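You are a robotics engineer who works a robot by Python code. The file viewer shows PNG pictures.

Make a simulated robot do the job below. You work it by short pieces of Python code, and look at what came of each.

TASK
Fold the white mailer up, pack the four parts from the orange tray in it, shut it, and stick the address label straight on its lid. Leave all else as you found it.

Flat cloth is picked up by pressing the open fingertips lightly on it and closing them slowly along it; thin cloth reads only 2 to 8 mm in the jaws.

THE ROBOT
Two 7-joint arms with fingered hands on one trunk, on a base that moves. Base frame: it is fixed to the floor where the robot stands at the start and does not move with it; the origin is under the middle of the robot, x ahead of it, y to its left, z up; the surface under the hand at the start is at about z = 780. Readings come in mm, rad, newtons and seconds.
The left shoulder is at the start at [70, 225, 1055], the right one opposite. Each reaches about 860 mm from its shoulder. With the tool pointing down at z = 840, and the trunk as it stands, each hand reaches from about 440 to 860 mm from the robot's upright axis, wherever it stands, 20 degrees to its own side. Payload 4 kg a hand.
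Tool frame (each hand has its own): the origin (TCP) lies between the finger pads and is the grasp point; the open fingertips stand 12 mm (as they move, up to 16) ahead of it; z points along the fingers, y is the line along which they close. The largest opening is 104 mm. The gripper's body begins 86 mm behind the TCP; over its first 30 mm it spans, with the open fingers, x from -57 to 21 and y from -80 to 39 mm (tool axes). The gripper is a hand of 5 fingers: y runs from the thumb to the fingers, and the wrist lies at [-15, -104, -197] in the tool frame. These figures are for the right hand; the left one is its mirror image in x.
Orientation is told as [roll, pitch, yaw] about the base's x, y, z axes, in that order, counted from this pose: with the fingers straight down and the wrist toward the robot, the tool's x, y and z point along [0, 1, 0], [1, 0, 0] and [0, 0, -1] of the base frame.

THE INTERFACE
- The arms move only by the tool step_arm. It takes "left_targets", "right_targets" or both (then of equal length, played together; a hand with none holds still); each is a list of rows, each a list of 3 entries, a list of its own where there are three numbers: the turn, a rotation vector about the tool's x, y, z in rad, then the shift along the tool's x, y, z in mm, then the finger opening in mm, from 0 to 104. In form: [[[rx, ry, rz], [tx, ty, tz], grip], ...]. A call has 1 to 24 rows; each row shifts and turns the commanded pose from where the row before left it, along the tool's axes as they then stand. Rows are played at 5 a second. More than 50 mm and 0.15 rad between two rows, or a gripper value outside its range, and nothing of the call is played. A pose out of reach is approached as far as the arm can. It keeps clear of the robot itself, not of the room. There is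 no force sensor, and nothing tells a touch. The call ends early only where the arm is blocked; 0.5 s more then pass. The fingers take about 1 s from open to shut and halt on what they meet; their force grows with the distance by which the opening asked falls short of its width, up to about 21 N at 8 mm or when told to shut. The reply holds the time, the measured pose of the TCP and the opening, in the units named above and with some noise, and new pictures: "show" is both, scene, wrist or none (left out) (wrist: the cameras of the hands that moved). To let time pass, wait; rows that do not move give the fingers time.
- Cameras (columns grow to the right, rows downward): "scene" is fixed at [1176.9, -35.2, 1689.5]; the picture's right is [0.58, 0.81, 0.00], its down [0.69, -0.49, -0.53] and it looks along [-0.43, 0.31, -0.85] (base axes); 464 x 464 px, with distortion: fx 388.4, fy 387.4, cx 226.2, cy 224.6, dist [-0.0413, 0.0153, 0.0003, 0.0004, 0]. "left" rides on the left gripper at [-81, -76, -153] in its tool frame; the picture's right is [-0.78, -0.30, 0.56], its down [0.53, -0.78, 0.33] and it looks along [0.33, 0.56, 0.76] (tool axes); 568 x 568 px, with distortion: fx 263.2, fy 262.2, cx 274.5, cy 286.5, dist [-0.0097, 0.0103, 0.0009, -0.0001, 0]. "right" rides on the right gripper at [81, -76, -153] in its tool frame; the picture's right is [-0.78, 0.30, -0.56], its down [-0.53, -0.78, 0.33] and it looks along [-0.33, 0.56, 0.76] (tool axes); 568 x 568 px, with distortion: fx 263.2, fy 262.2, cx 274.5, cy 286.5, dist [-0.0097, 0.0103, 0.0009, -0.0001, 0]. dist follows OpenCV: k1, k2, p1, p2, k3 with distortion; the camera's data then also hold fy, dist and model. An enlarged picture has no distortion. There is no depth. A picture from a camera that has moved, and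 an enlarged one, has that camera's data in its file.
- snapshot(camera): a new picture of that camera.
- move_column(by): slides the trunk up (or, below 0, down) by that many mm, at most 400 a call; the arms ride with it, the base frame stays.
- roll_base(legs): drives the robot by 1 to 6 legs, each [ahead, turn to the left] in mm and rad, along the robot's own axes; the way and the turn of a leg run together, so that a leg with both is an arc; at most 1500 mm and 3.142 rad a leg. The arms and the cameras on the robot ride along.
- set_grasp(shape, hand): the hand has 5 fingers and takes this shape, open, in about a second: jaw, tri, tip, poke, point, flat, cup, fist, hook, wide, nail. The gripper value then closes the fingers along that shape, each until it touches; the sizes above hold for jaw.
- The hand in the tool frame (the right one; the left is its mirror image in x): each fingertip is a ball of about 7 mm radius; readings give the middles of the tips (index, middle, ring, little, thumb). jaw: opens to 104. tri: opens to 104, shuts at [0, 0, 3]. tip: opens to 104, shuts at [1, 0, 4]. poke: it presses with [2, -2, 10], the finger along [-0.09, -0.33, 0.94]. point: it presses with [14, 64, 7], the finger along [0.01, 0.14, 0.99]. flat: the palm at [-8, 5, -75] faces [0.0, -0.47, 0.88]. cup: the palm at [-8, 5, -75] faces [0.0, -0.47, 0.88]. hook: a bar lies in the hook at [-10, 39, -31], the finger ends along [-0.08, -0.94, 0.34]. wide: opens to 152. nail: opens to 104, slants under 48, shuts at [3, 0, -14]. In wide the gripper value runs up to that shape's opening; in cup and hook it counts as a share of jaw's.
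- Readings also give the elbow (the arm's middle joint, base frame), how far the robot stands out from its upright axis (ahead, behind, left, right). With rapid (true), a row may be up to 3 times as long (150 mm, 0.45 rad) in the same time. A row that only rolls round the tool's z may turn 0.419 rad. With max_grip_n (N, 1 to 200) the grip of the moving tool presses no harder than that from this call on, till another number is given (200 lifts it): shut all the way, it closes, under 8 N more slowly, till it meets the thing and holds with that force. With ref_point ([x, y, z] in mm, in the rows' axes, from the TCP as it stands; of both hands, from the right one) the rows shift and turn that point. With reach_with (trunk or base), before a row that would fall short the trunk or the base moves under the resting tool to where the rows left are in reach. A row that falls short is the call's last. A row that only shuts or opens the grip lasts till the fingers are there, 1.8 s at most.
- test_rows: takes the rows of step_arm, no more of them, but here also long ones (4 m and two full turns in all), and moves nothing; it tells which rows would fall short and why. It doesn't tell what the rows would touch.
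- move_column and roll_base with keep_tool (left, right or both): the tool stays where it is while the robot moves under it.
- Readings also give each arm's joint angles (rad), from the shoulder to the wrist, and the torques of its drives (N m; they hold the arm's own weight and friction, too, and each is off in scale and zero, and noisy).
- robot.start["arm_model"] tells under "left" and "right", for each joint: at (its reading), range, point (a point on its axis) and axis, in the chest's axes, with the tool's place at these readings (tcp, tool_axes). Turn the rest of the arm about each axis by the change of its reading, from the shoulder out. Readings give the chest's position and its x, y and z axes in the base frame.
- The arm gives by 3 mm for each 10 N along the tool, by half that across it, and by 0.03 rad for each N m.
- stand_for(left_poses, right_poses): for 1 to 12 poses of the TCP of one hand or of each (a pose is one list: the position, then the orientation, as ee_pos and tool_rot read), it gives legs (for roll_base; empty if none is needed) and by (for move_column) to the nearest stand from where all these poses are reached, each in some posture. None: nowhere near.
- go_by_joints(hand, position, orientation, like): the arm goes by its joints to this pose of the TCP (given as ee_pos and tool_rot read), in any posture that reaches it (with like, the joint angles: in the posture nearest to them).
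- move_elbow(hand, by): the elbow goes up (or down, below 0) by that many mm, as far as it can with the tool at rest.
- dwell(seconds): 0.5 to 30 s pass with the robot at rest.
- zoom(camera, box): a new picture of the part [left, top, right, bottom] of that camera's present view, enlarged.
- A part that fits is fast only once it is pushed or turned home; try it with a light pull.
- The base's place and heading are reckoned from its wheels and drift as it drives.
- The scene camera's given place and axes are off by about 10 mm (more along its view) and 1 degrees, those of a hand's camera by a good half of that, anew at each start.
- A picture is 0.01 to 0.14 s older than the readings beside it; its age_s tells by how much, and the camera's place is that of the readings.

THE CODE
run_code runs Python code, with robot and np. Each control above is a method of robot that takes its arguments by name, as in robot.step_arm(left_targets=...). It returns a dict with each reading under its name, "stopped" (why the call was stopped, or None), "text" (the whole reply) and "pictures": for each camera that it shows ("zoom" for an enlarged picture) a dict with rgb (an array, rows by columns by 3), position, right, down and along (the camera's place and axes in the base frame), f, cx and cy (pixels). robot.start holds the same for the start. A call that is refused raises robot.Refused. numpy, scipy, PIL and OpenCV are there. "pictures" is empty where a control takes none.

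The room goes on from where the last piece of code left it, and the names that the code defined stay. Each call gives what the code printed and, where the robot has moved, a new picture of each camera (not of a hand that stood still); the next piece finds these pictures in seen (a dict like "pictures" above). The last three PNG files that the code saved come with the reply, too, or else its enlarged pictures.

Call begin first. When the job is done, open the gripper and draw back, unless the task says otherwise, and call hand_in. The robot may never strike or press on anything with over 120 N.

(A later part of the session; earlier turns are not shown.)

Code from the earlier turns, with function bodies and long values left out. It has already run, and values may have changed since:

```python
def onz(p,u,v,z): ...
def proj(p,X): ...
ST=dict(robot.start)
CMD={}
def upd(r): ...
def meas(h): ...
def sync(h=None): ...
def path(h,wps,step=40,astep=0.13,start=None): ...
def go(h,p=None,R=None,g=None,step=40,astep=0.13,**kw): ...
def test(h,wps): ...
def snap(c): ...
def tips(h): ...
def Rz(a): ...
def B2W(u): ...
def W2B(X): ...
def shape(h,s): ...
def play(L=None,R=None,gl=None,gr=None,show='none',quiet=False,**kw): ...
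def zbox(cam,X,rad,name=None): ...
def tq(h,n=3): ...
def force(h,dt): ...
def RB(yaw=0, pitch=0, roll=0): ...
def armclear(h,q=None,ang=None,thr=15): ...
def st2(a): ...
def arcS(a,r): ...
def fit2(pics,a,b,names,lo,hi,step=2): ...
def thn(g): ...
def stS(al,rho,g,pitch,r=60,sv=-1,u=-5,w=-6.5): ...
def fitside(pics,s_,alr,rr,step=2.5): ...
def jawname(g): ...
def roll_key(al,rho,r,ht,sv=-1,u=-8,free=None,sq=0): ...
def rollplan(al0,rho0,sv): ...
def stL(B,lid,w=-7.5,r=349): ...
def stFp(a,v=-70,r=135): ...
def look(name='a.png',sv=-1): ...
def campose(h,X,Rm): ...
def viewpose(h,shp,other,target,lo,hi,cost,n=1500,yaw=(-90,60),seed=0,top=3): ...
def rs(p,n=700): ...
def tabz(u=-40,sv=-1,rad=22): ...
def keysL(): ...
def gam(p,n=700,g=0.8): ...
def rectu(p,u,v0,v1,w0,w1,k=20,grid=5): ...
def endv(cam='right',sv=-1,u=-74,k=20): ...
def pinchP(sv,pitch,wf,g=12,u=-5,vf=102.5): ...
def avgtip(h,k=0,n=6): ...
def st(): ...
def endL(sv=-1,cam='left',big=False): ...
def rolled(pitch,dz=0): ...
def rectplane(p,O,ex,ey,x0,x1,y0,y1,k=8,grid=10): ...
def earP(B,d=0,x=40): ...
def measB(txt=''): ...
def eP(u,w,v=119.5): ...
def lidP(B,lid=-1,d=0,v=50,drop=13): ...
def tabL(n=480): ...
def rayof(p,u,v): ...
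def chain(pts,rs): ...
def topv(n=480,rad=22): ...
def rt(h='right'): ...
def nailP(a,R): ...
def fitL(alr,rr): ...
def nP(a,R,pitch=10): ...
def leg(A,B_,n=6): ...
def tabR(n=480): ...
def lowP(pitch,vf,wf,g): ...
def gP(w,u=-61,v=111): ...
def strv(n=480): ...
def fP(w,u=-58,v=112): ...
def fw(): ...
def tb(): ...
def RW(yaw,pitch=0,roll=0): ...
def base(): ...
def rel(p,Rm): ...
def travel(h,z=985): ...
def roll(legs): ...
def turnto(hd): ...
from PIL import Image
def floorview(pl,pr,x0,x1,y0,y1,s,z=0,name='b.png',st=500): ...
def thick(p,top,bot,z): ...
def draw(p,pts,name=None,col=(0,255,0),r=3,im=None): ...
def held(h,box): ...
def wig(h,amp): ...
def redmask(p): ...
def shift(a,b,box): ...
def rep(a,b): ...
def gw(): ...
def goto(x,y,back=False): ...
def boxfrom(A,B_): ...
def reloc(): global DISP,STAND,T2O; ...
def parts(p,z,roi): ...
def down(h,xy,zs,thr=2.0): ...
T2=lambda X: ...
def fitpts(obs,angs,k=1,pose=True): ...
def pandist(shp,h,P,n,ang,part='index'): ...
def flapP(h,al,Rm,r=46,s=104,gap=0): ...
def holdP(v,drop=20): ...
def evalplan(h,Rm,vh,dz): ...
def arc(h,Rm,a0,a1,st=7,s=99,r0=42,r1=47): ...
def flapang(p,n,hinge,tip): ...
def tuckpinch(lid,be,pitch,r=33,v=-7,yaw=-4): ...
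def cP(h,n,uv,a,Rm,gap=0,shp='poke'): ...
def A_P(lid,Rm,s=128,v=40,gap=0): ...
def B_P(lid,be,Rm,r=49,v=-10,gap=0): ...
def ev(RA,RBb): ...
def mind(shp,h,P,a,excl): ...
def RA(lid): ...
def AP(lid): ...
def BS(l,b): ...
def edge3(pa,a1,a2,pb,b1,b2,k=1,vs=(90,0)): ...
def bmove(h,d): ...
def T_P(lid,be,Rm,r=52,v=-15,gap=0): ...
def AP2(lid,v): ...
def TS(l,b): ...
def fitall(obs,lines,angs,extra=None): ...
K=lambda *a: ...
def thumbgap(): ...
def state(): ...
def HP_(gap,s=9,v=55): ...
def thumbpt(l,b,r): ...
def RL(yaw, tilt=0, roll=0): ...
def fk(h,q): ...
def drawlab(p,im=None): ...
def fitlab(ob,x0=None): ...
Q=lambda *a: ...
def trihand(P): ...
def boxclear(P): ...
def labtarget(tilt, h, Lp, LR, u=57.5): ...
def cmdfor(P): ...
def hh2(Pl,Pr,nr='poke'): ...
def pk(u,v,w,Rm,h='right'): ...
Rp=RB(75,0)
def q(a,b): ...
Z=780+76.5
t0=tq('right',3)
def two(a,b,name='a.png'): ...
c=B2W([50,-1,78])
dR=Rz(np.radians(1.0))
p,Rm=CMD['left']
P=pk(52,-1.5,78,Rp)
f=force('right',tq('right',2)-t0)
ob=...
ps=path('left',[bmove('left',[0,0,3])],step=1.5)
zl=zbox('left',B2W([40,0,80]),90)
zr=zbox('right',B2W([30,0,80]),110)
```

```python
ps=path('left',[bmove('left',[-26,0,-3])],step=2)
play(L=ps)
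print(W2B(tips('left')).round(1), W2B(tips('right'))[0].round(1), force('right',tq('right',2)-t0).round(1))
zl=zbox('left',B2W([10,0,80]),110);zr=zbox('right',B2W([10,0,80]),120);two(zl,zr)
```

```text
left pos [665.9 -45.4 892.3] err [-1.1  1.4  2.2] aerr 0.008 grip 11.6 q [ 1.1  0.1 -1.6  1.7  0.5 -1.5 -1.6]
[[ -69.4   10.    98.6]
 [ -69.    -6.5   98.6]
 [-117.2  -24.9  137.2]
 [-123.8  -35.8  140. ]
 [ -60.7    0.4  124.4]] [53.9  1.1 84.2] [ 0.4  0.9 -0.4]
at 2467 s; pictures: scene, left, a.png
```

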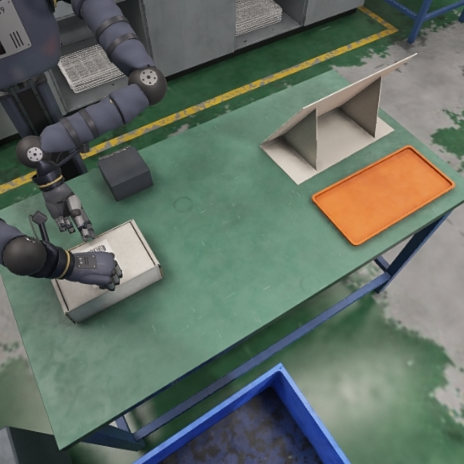

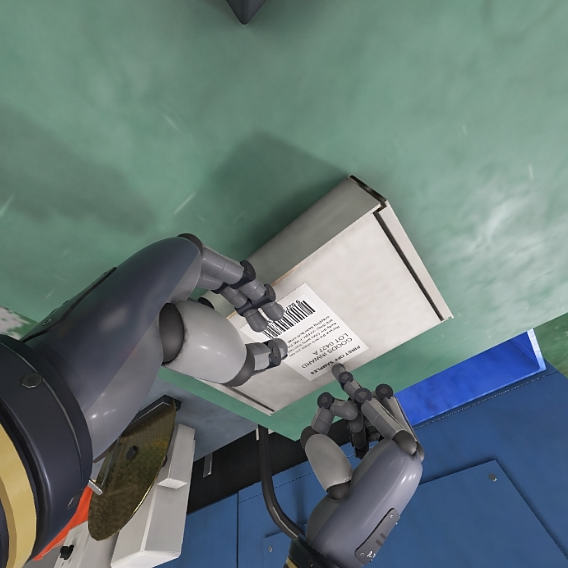

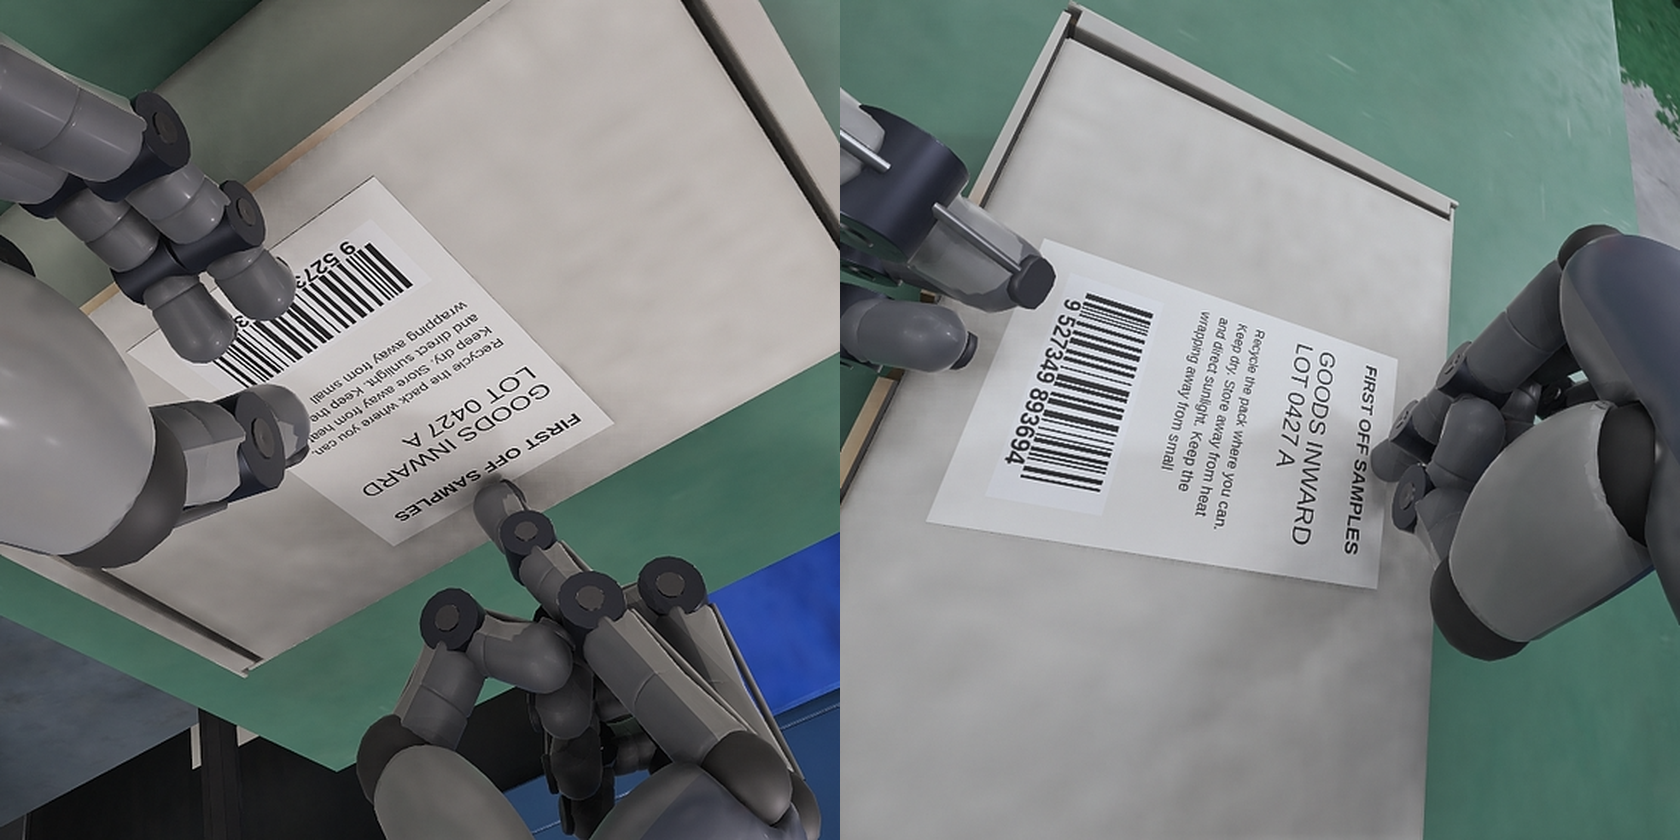

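```python
ob=[(zr,'nearL',q(204,238)),(zr,'farL',q(557,359)),(zr,'farR',q(537,589)),(zr,'nearR',q(86,522)),(zl,'farL',q(613,425)),(zl,'farR',q(392,546)),(zl,'nearL',q(373,176)),(zl,'nearR',q(126,350))]
Lp,LR=fitlab(ob)
for nm,z,pts in [('R',zr,dict(farL=(557,359),farR=(537,589),h1=(609,220),h2=(583,840))),('L',zl,dict(farL=(613,425),farR=(392,546),h1=(840,352),h2=(263,660)))]:
    W={n:W2B(onz(z,*q(*p),Z)) for n,p in pts.items()}
    ang=lambda a,b: np.degrees(np.arctan2(-(W[a]-W[b])[0],(W[a]-W[b])[1]))
    print(nm,{n:w.round(1).tolist() for n,w in W.items()},'far',ang('farL','farR'),'hinge',ang('h1','h2'))
```

```text
label centre (box) [-1.2 -1.7 74.6] yaw rel 0.0 pitch -2.0 roll 0.3 res [-0.4  0.4  0.2  0.1 -0.4  0.5 -0.9  0.5  0.6 -0.2  0.6  0.   0.8  0.   0.8  0.1]
{'farL': [55.6, 36.3, 76.8], 'farR': [55.7, -39.6, 76.4], 'nearR': [-58.0, -39.6, 72.4], 'nearL': [-58.0, 36.3, 72.8]}
R {'farL': [55.5, 36.5, 76.5], 'farR': [56.0, -39.1, 76.5], 'h1': [74.5, 107.3, 76.5], 'h2': [77.5, -99.5, 76.5]} far 0.3434699172896847 hinge 0.8372680960971409
L {'farL': [55.9, 35.6, 76.5], 'farR': [54.9, -39.9, 76.5], 'h1': [76.3, 94.9, 76.5], 'h2': [74.5, -107.1, 76.5]} far -0.7491079413980031 hinge -0.49881997788649857
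at 2467 s; pictures: none, as the robot has not moved
```

```python
go('left',*bmove('left',[-15,0,15]),step=10,quiet=True)
ps=path('left',[bmove('left',[-25,130,70])],step=25)
print([armclear('left')], test('left',[ps[-1]]))
play(L=ps)
P=pk(52,-1.5,92,Rp);go('right',*P,step=8,quiet=True)
P=pk(0,-1.5,88,Rp);print(hh2(meas('left'),P));go('right',*P,step=20,quiet=True)
def presslab(u,v,ws,thr,Rm=None):
    Rm=Rp if Rm is None else Rm
    go('right',*pk(u,v,88,Rm),step=20,quiet=True);go('right',*pk(u,v,81,Rm),step=4,quiet=True)
    t0=tq('right',2)
    for w in ws:
        go('right',*pk(u,v,w,Rm),step=2,quiet=True);f=force('right',tq('right',2)-t0)
        print((u,v,w),W2B(tips('right'))[0].round(1),f.round(1))
        if f[2]<-thr: break
presslab(0,-1.5,[75,73,71,69,67],6)
zl=zbox('left',B2W([0,0,80]),130);zr=zbox('right',B2W([-10,0,80]),120);two(zl,zr)
```

```text
[[]] every row is in reach
left fingertips at the last pose, as now bent (base frame): [[624.0, 92.0, 963.0], [624.0, 75.0, 962.0], [576.0, 57.0, 1001.0], [570.0, 46.0, 1004.0], [633.0, 83.0, 988.0]]
left pos [625.   83.9 977.3] err [-0.1  1.3  2.2] aerr 0.005 grip 11.6 q [ 1.2  0.6 -1.5  2.2  0.6 -1.6 -1.7]
(122, 'middle', 'palm')
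(0, -1.5, 75) [ 1.6 -2.2 82.5] [ 0.   0.3 -0.8]
(0, -1.5, 73) [ 1.6 -3.3 81. ] [ 0.   0.4 -3.8]
(0, -1.5, 71) [ 1.8 -3.3 80.8] [ 0.1  1.8 -7.1]
at 2479 s; pictures: scene, right, left, a.png
```

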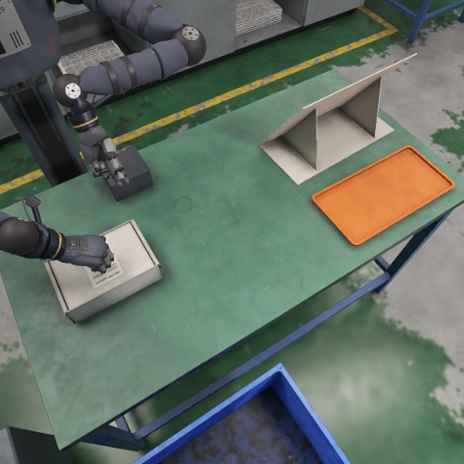

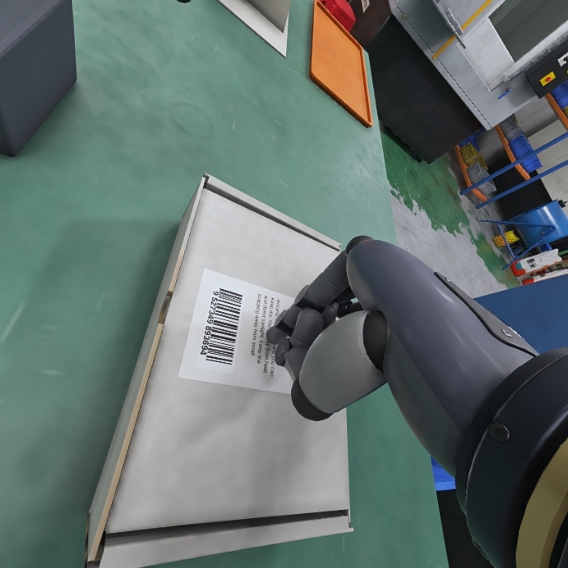

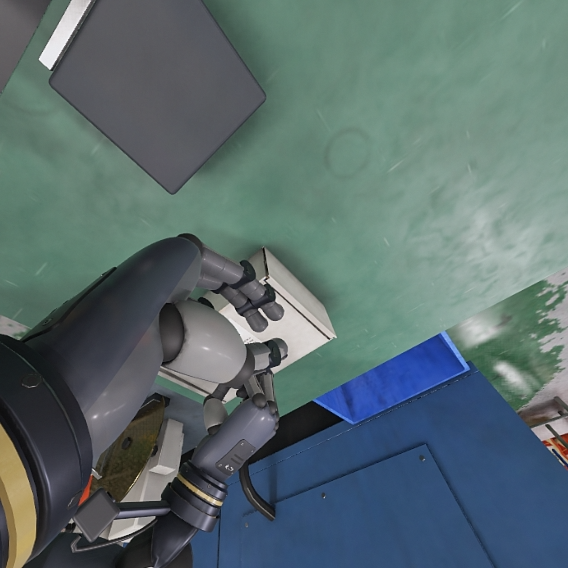

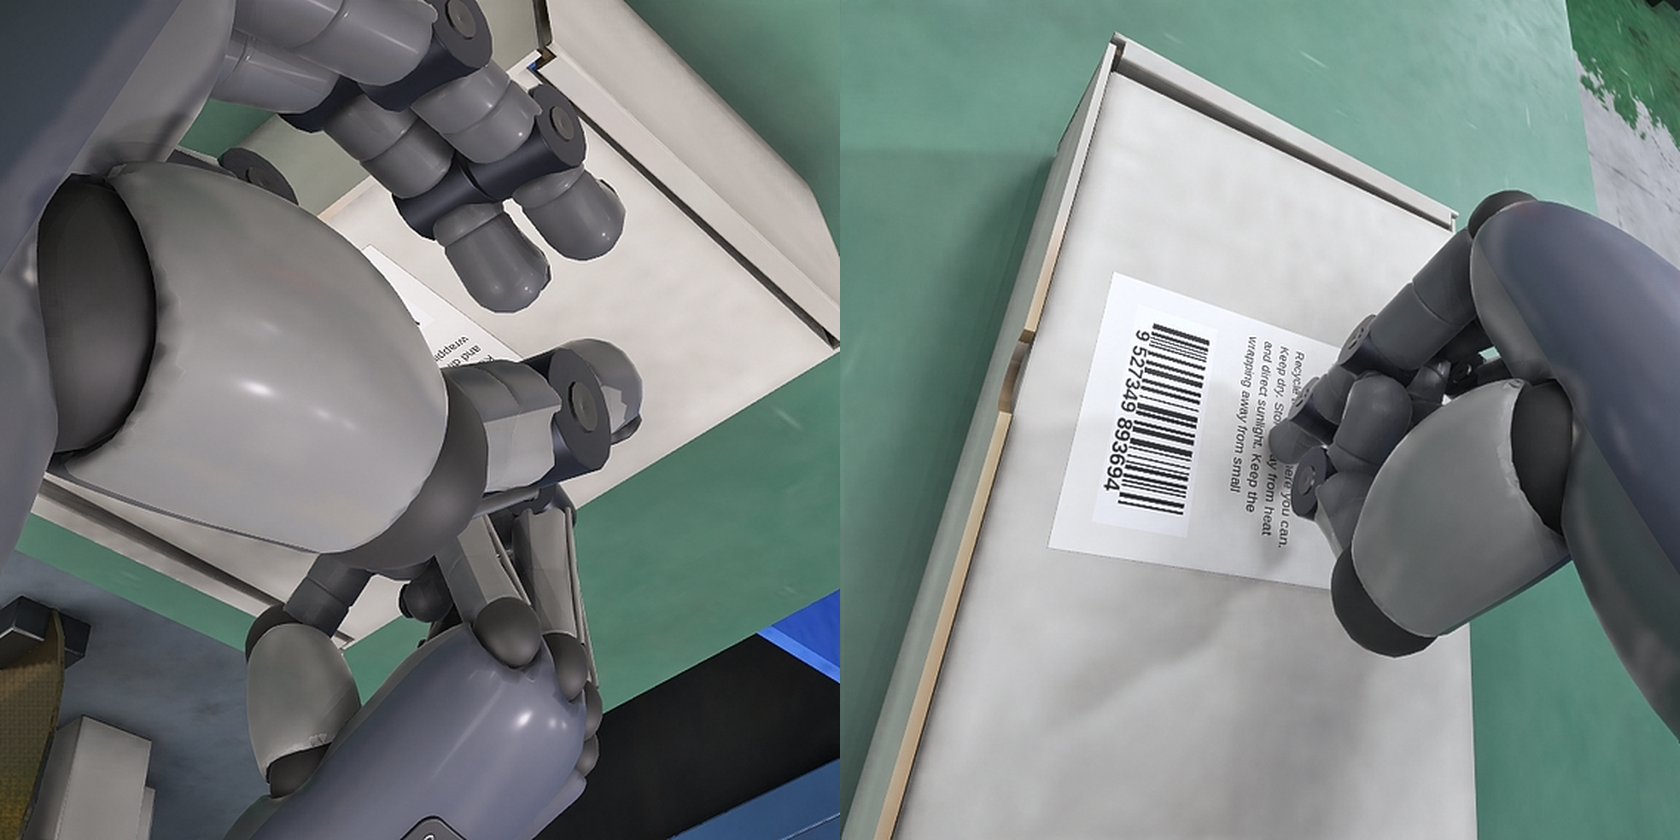

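```python
robot.dwell(seconds=1)
def tap(u,v,depth=3.3):
    s=73.8+0.035*u
    go('right',*pk(u,v,s+9,Rp),step=20,quiet=True);go('right',*pk(u,v,s+3,Rp),step=3,quiet=True)
    t0=tq('right',1)
    go('right',*pk(u,v,s-depth,Rp),step=1.6,quiet=True);f=force('right',tq('right',2)-t0)
    print((u,v),W2B(tips('right'))[0].round(1),f.round(1))
    go('right',*pk(u,v,s+9,Rp),step=4,quiet=True)
go('right',*pk(0,-1.5,83,Rp),step=4,quiet=True)
for u,v in [(42,-3),(42,24),(42,-27),(-1,-27),(-1,24),(-45,24),(-45,-2),(-45,-27)]:
    tap(u,v)
go('right',*pk(20,-20,125,Rp),step=20,quiet=True)
zr=zbox('right',B2W([0,0,76]),135,'a.png')
```

```text
(42, -3) [43.1 -3.6 83.7] [-1.2 -0.3 -4.6]
(42, 24) [42.4 25.3 82.9] [-0.2 -0.6 -5.7]
(42, -27) [ 42.7 -26.6  84.6] [ 0.5  0.3 -4.9]
(-1, -27) [ -0.6 -25.2  82.1] [-0.1 -0.6 -5.7]
(-1, 24) [ 0.8 22.2 82.6] [-2.2 -0.6 -4.9]
(-45, 24) [-43.7  24.8  80.2] [-0.5 -0.1 -5.9]
(-45, -2) [-42.5  -1.3  79.9] [-2.5 -2.2 -5.2]
(-45, -27) [-43.5 -27.2  80.5] [-0.2  0.5 -6.4]
at 2526 s; pictures: scene, right, a.png
```

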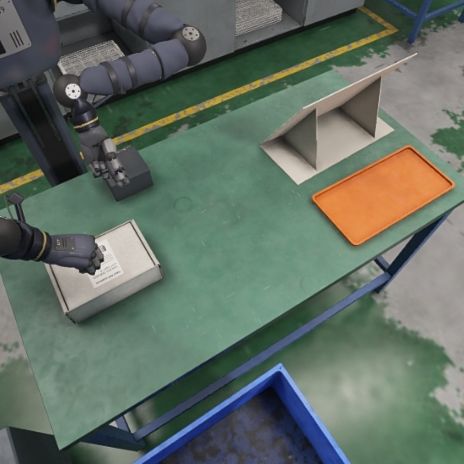

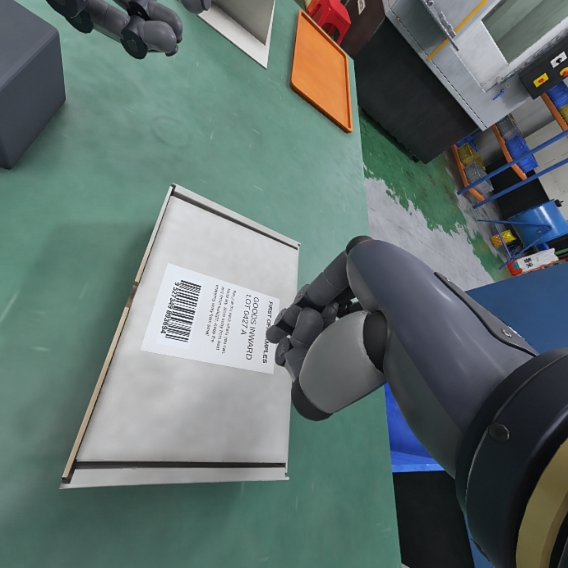

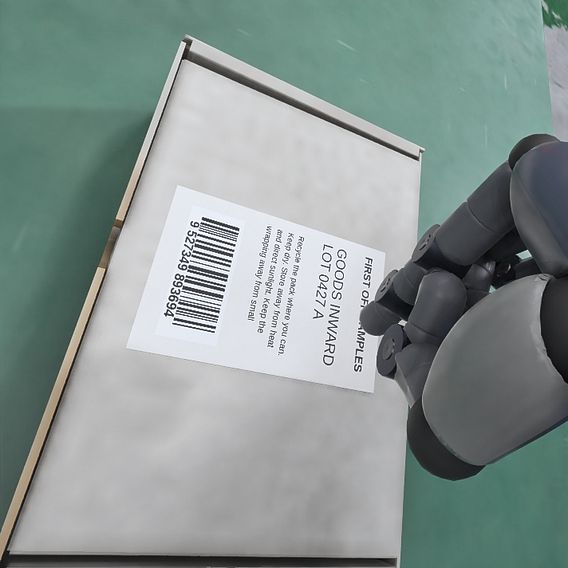

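```python
VP=pk(45,-30,130,Rp)
go('right',*VP,step=20,quiet=True);robot.dwell(seconds=0.5)
z0=zbox('right',B2W([0,0,76]),135)
s=74.6
go('right',*pk(0,-8,s+9,Rp),step=20,quiet=True);go('right',*pk(0,-8,s+3,Rp),step=3,quiet=True)
t0=tq('right',2)
go('right',*pk(0,-8,s-1.2,Rp),step=1.5,quiet=True);print(W2B(tips('right'))[0].round(1),force('right',tq('right',2)-t0).round(1))
for v in [-4,0,4]:
    go('right',*pk(0,v,s-1.2,Rp),step=2,quiet=True);print(W2B(tips('right'))[0].round(1),force('right',tq('right',2)-t0).round(1))
go('right',*pk(0,4,s+12,Rp),step=4,quiet=True)
go('right',*VP,step=20,quiet=True);robot.dwell(seconds=0.5)
z1=zbox('right',B2W([0,0,76]),135);two(z0,z1)
```

```text
[  0.3 -10.   81.4] [-0.3  0.3 -3.8]
[ 0.9 -5.6 82.4] [ 1.   1.9 -4.8]
[ 1.2 -1.2 82.9] [ 0.6  1.7 -4.7]
[-1.1  0.3 83. ] [ 1.3  1.3 -3.1]
at 2541 s; pictures: scene, right, a.png
```

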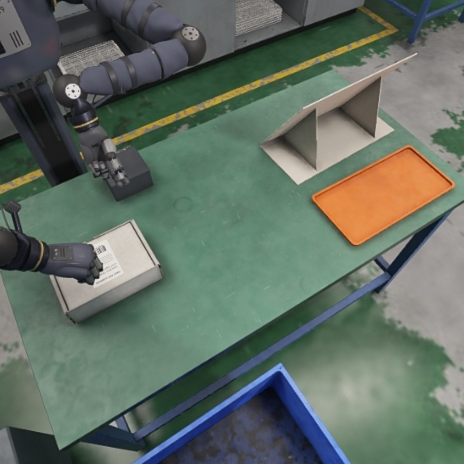

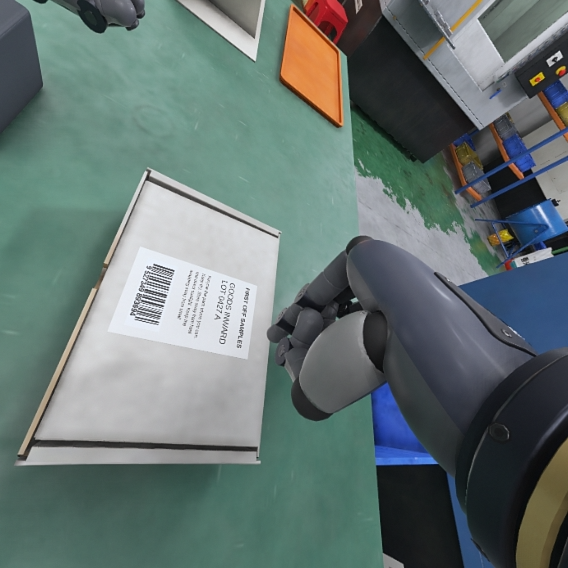

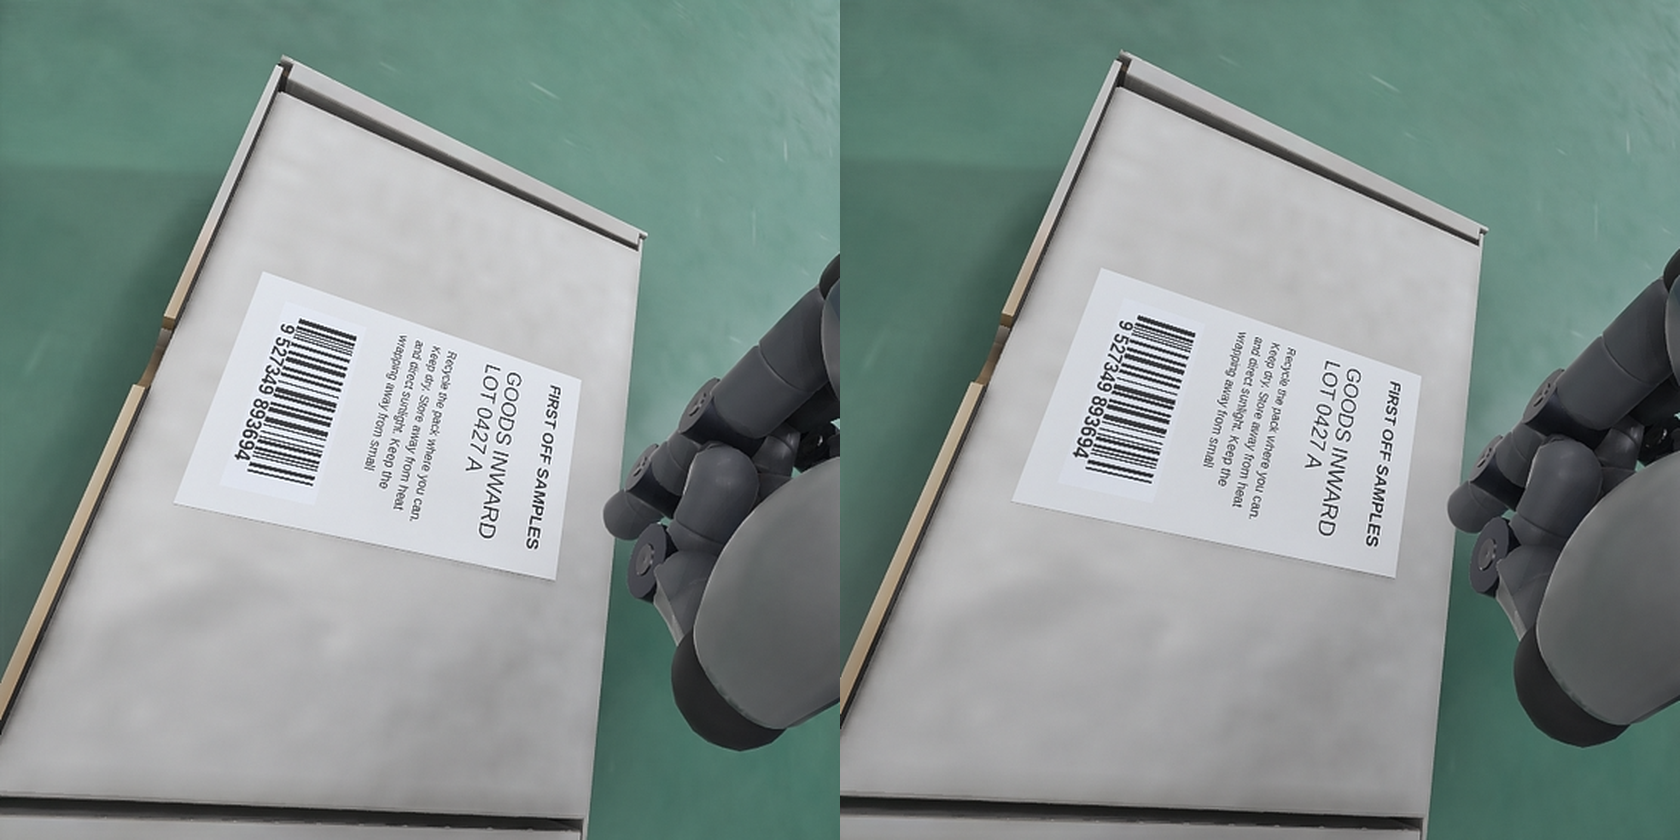

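```python
s=73.8
go('right',*pk(-1,-1.5,s+9,Rp),step=20,quiet=True);go('right',*pk(-1,-1.5,s+3,Rp),step=3,quiet=True)
t0=tq('right',2)
go('right',*pk(-1,-1.5,s-5.5,Rp),step=1.5,quiet=True);print(W2B(tips('right'))[0].round(1),force('right',tq('right',4)-t0).round(1))
go('right',*pk(-1,-1.5,s+12,Rp),step=3,quiet=True)
go('right',*pk(95,-20,175,Rp),step=20,quiet=True);robot.dwell(seconds=1)
pr=snap('right');z1=zbox('right',B2W([0,0,76]),160)
# rectified view of the lid plane in box axes
import cv2
sc=4;us=np.arange(100,-100,-1/sc);vs=np.arange(140,-140,-1/sc);V,U=np.meshgrid(vs,us)
X=B2W(np.stack([U.ravel(),V.ravel(),74.6+0.03*U.ravel()],1));uv=proj(z1,X).astype(np.float32).reshape(*U.shape,2)
O=cv2.remap(z1['rgb'],uv[...,0],uv[...,1],cv2.INTER_CUBIC);Image.fromarray(O).save('a.png');print(O.shape)
```

```text
[ 2.   0.4 81.1] [-2.7  0.3 -7.4]
(800, 1120, 3)
at 2552 s; pictures: scene, right, a.png
```

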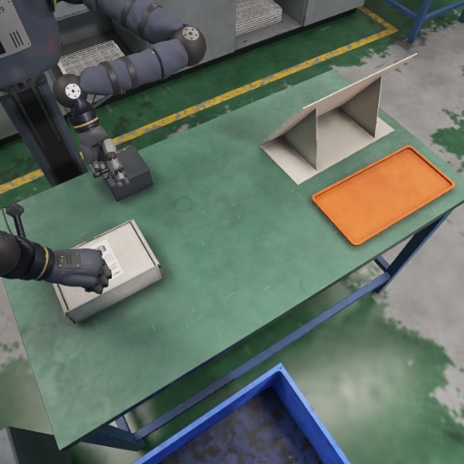

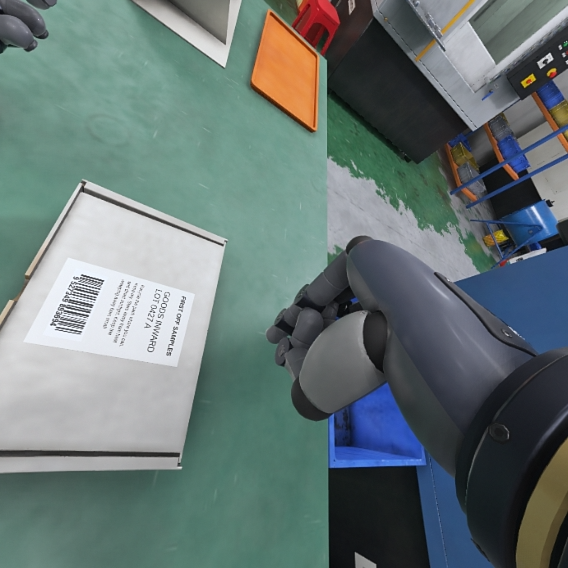

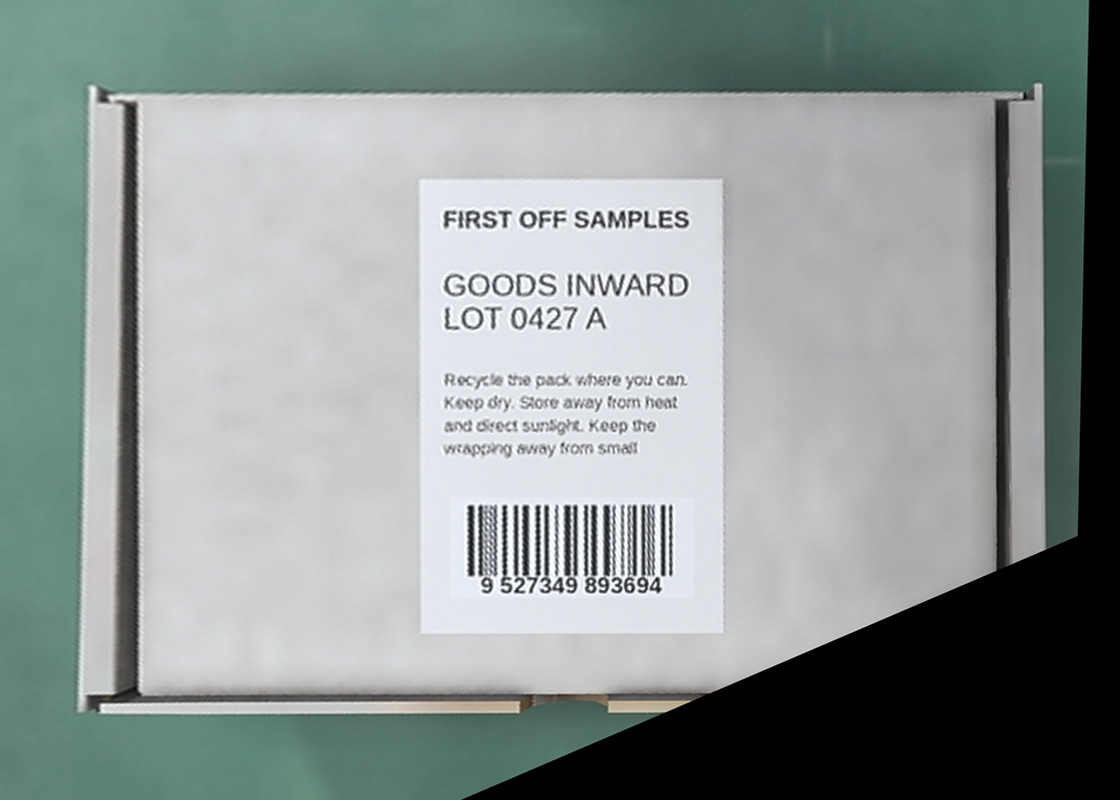

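```python
ps=path('right',[(B2W([40,-130,210]),RB(55,8)),(B2W([-70,-215,200]),RB(35,15))],step=35)
print(test('right',[ps[-1]]));play(R=ps)
shape('right','jaw')
go('left',*bmove('left',[0,70,25]),step=30)
shape('left','jaw')
print(ST['left_grip_width'],ST['right_grip_width'],armclear('left'),armclear('right'))
upd(robot.dwell(seconds=10))
S=snap('scene');zs=zbox('scene',B2W([0,0,50]),170);zr=zbox('right',B2W([0,0,50]),170);two(zs,zr)
zl=zbox('left',B2W([0,0,50]),170,'b.png')
```

```text
every row is in reach
right fingertips at the last pose, as now bent (base frame): [[668.0, -259.0, 977.0], [661.0, -279.0, 1024.0], [666.0, -294.0, 1031.0], [670.0, -306.0, 1037.0], [654.0, -265.0, 1018.0]]
right pos [ 667.5 -261.7  981.4] err [-0.  -0.3  1.4] aerr 0.009 grip 0.0 q [ 0.6  1.3 -0.8  2.   1.1 -0.7  0.2]
left pos [ 626.3  153.2 1002.9] err [2.3 0.6 2.8] aerr 0.007 grip 11.6 q [ 1.2  0.8 -1.4  2.3  0.7 -1.6 -1.8]
102.8 103.1 [] []
at 2567 s; pictures: scene, right, left, a.png, b.png
```

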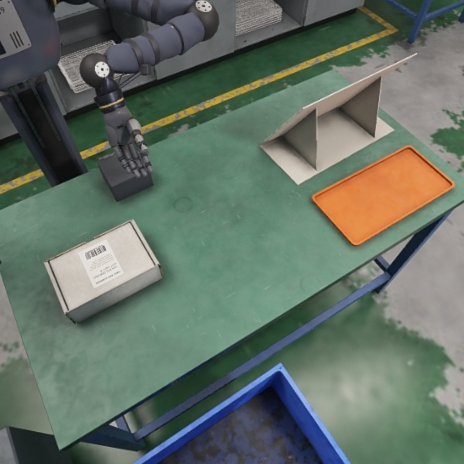

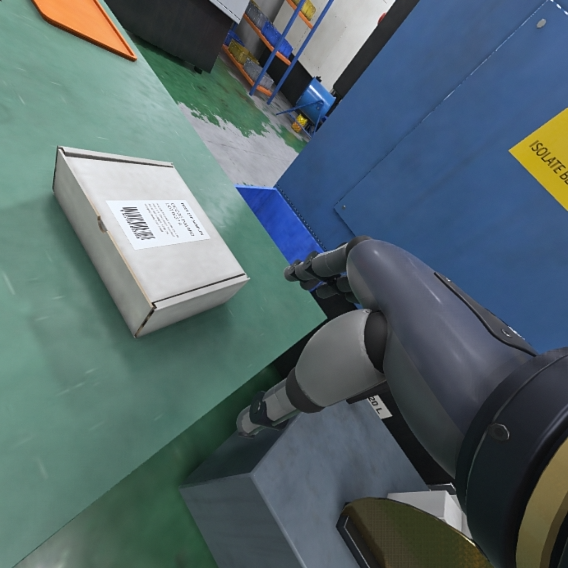

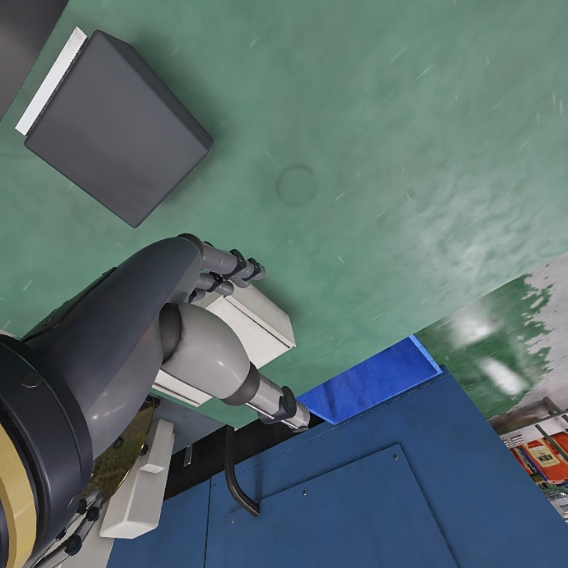

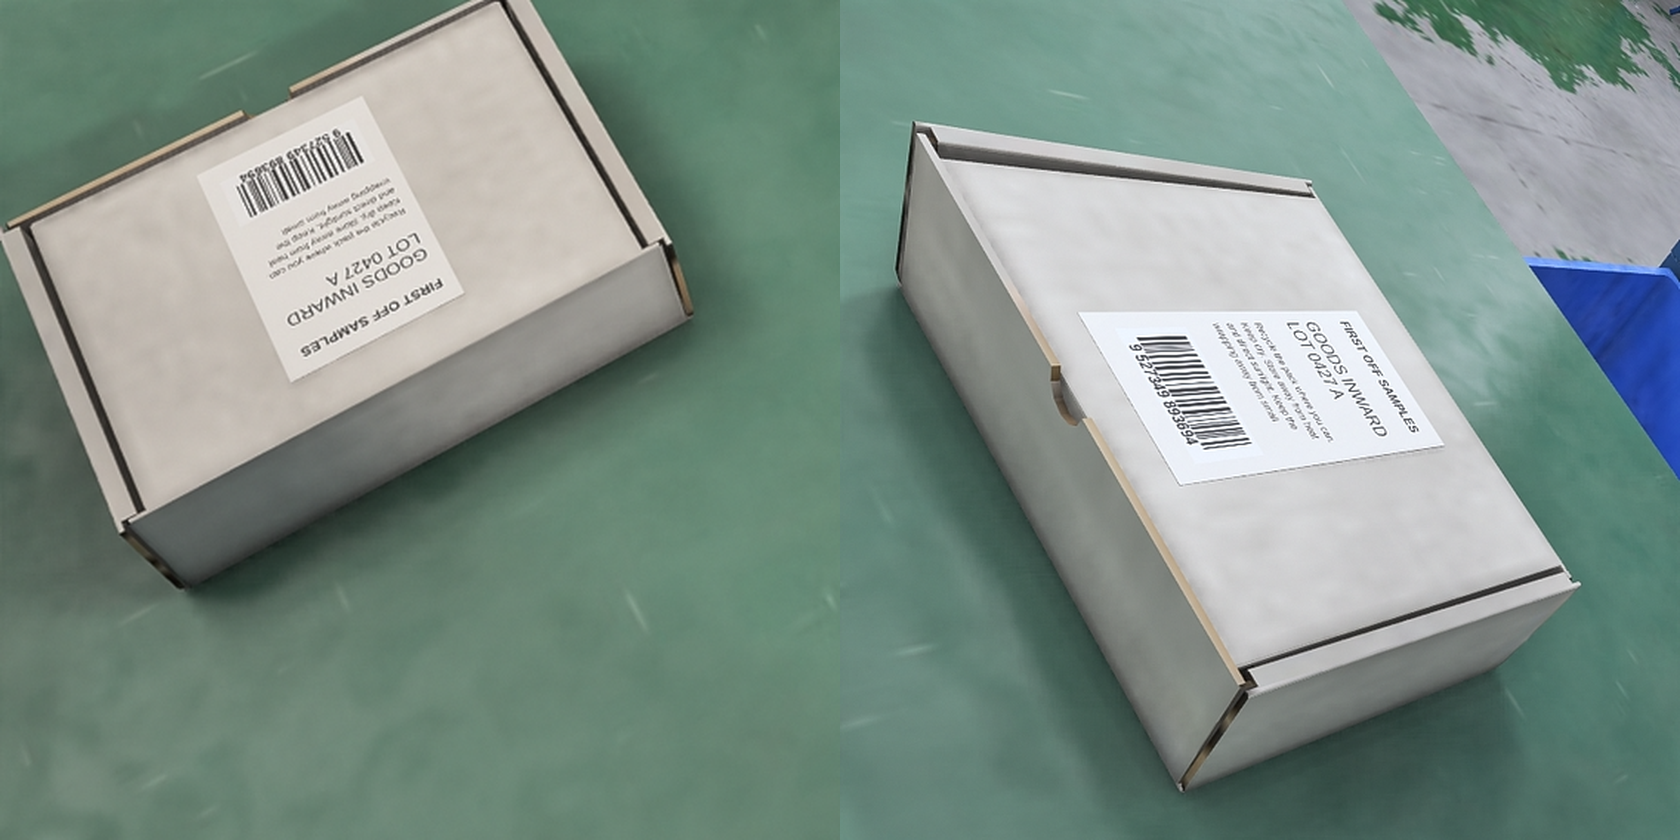

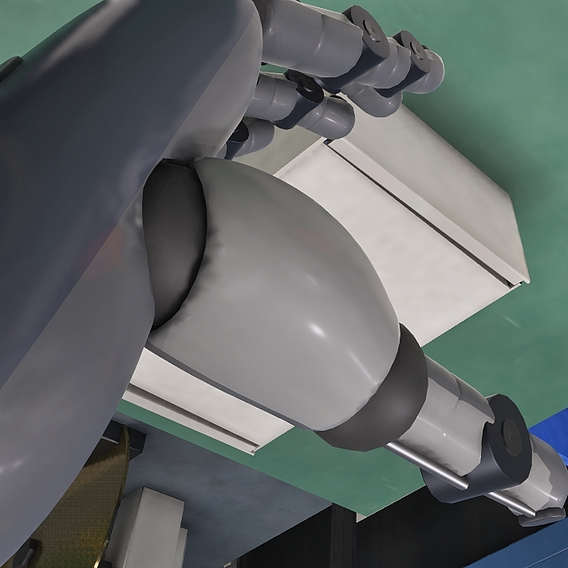

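```python
go('left',*bmove('left',[10,90,30]),step=30)
upd(robot.move_column(by=40));sync()
S=snap('scene');S0=robot.start['pictures']['scene']
two(S0,S)
zbox('left',np.array([430,115,830.]),130,'b.png');print(meas('left')[0],meas('right')[0],armclear('left'),armclear('right'))
```

```text
left pos [ 632.8  243.4 1031.9] err [0.1 0.6 1.8] aerr 0.005 grip 98.4 q [ 1.2  1.1 -1.4  2.3  0.9 -1.4 -2. ]
[ 634.4  242.  1069.4] [ 667.4 -262.  1019.4] [] []
at 2570 s; pictures: scene, right, left, a.png, b.png
```

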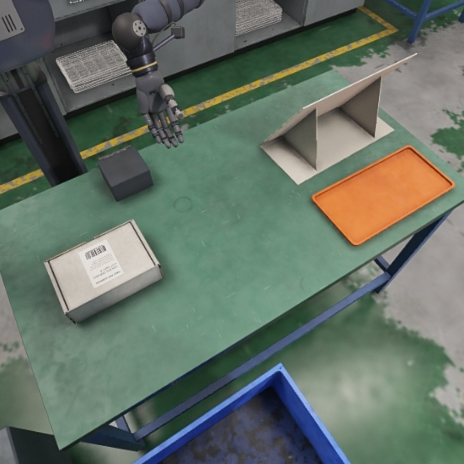

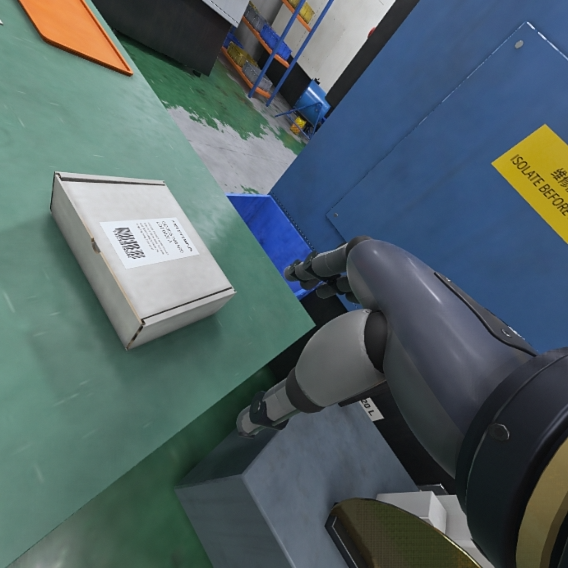

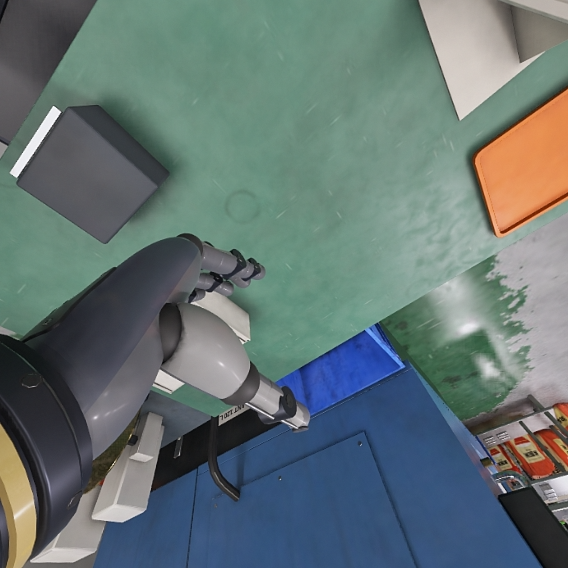

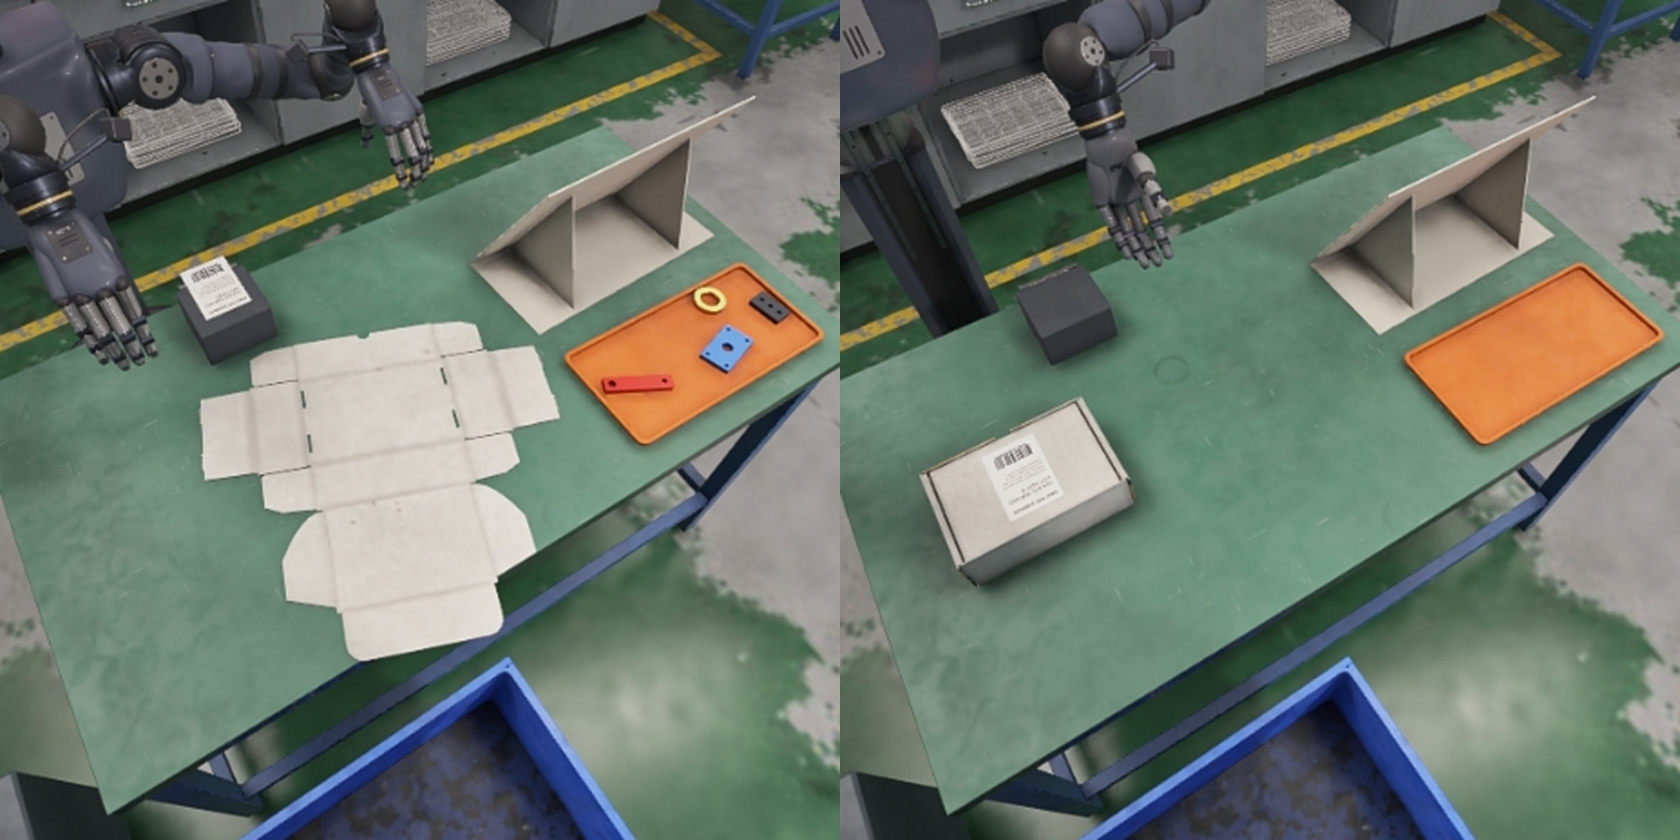

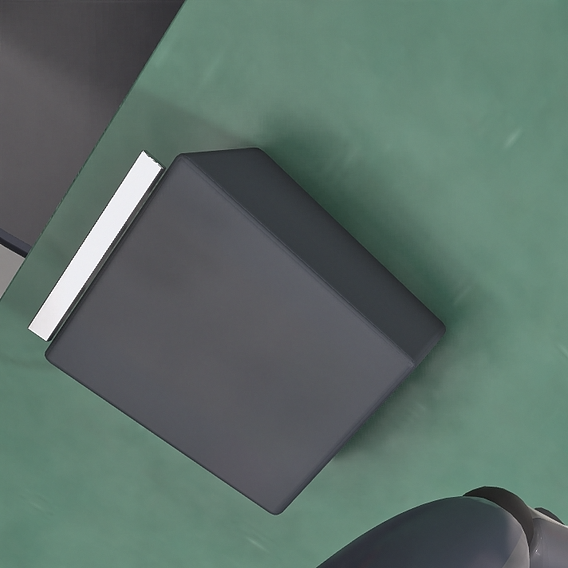

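Request:
hand_in()

```text
Handed in.
```

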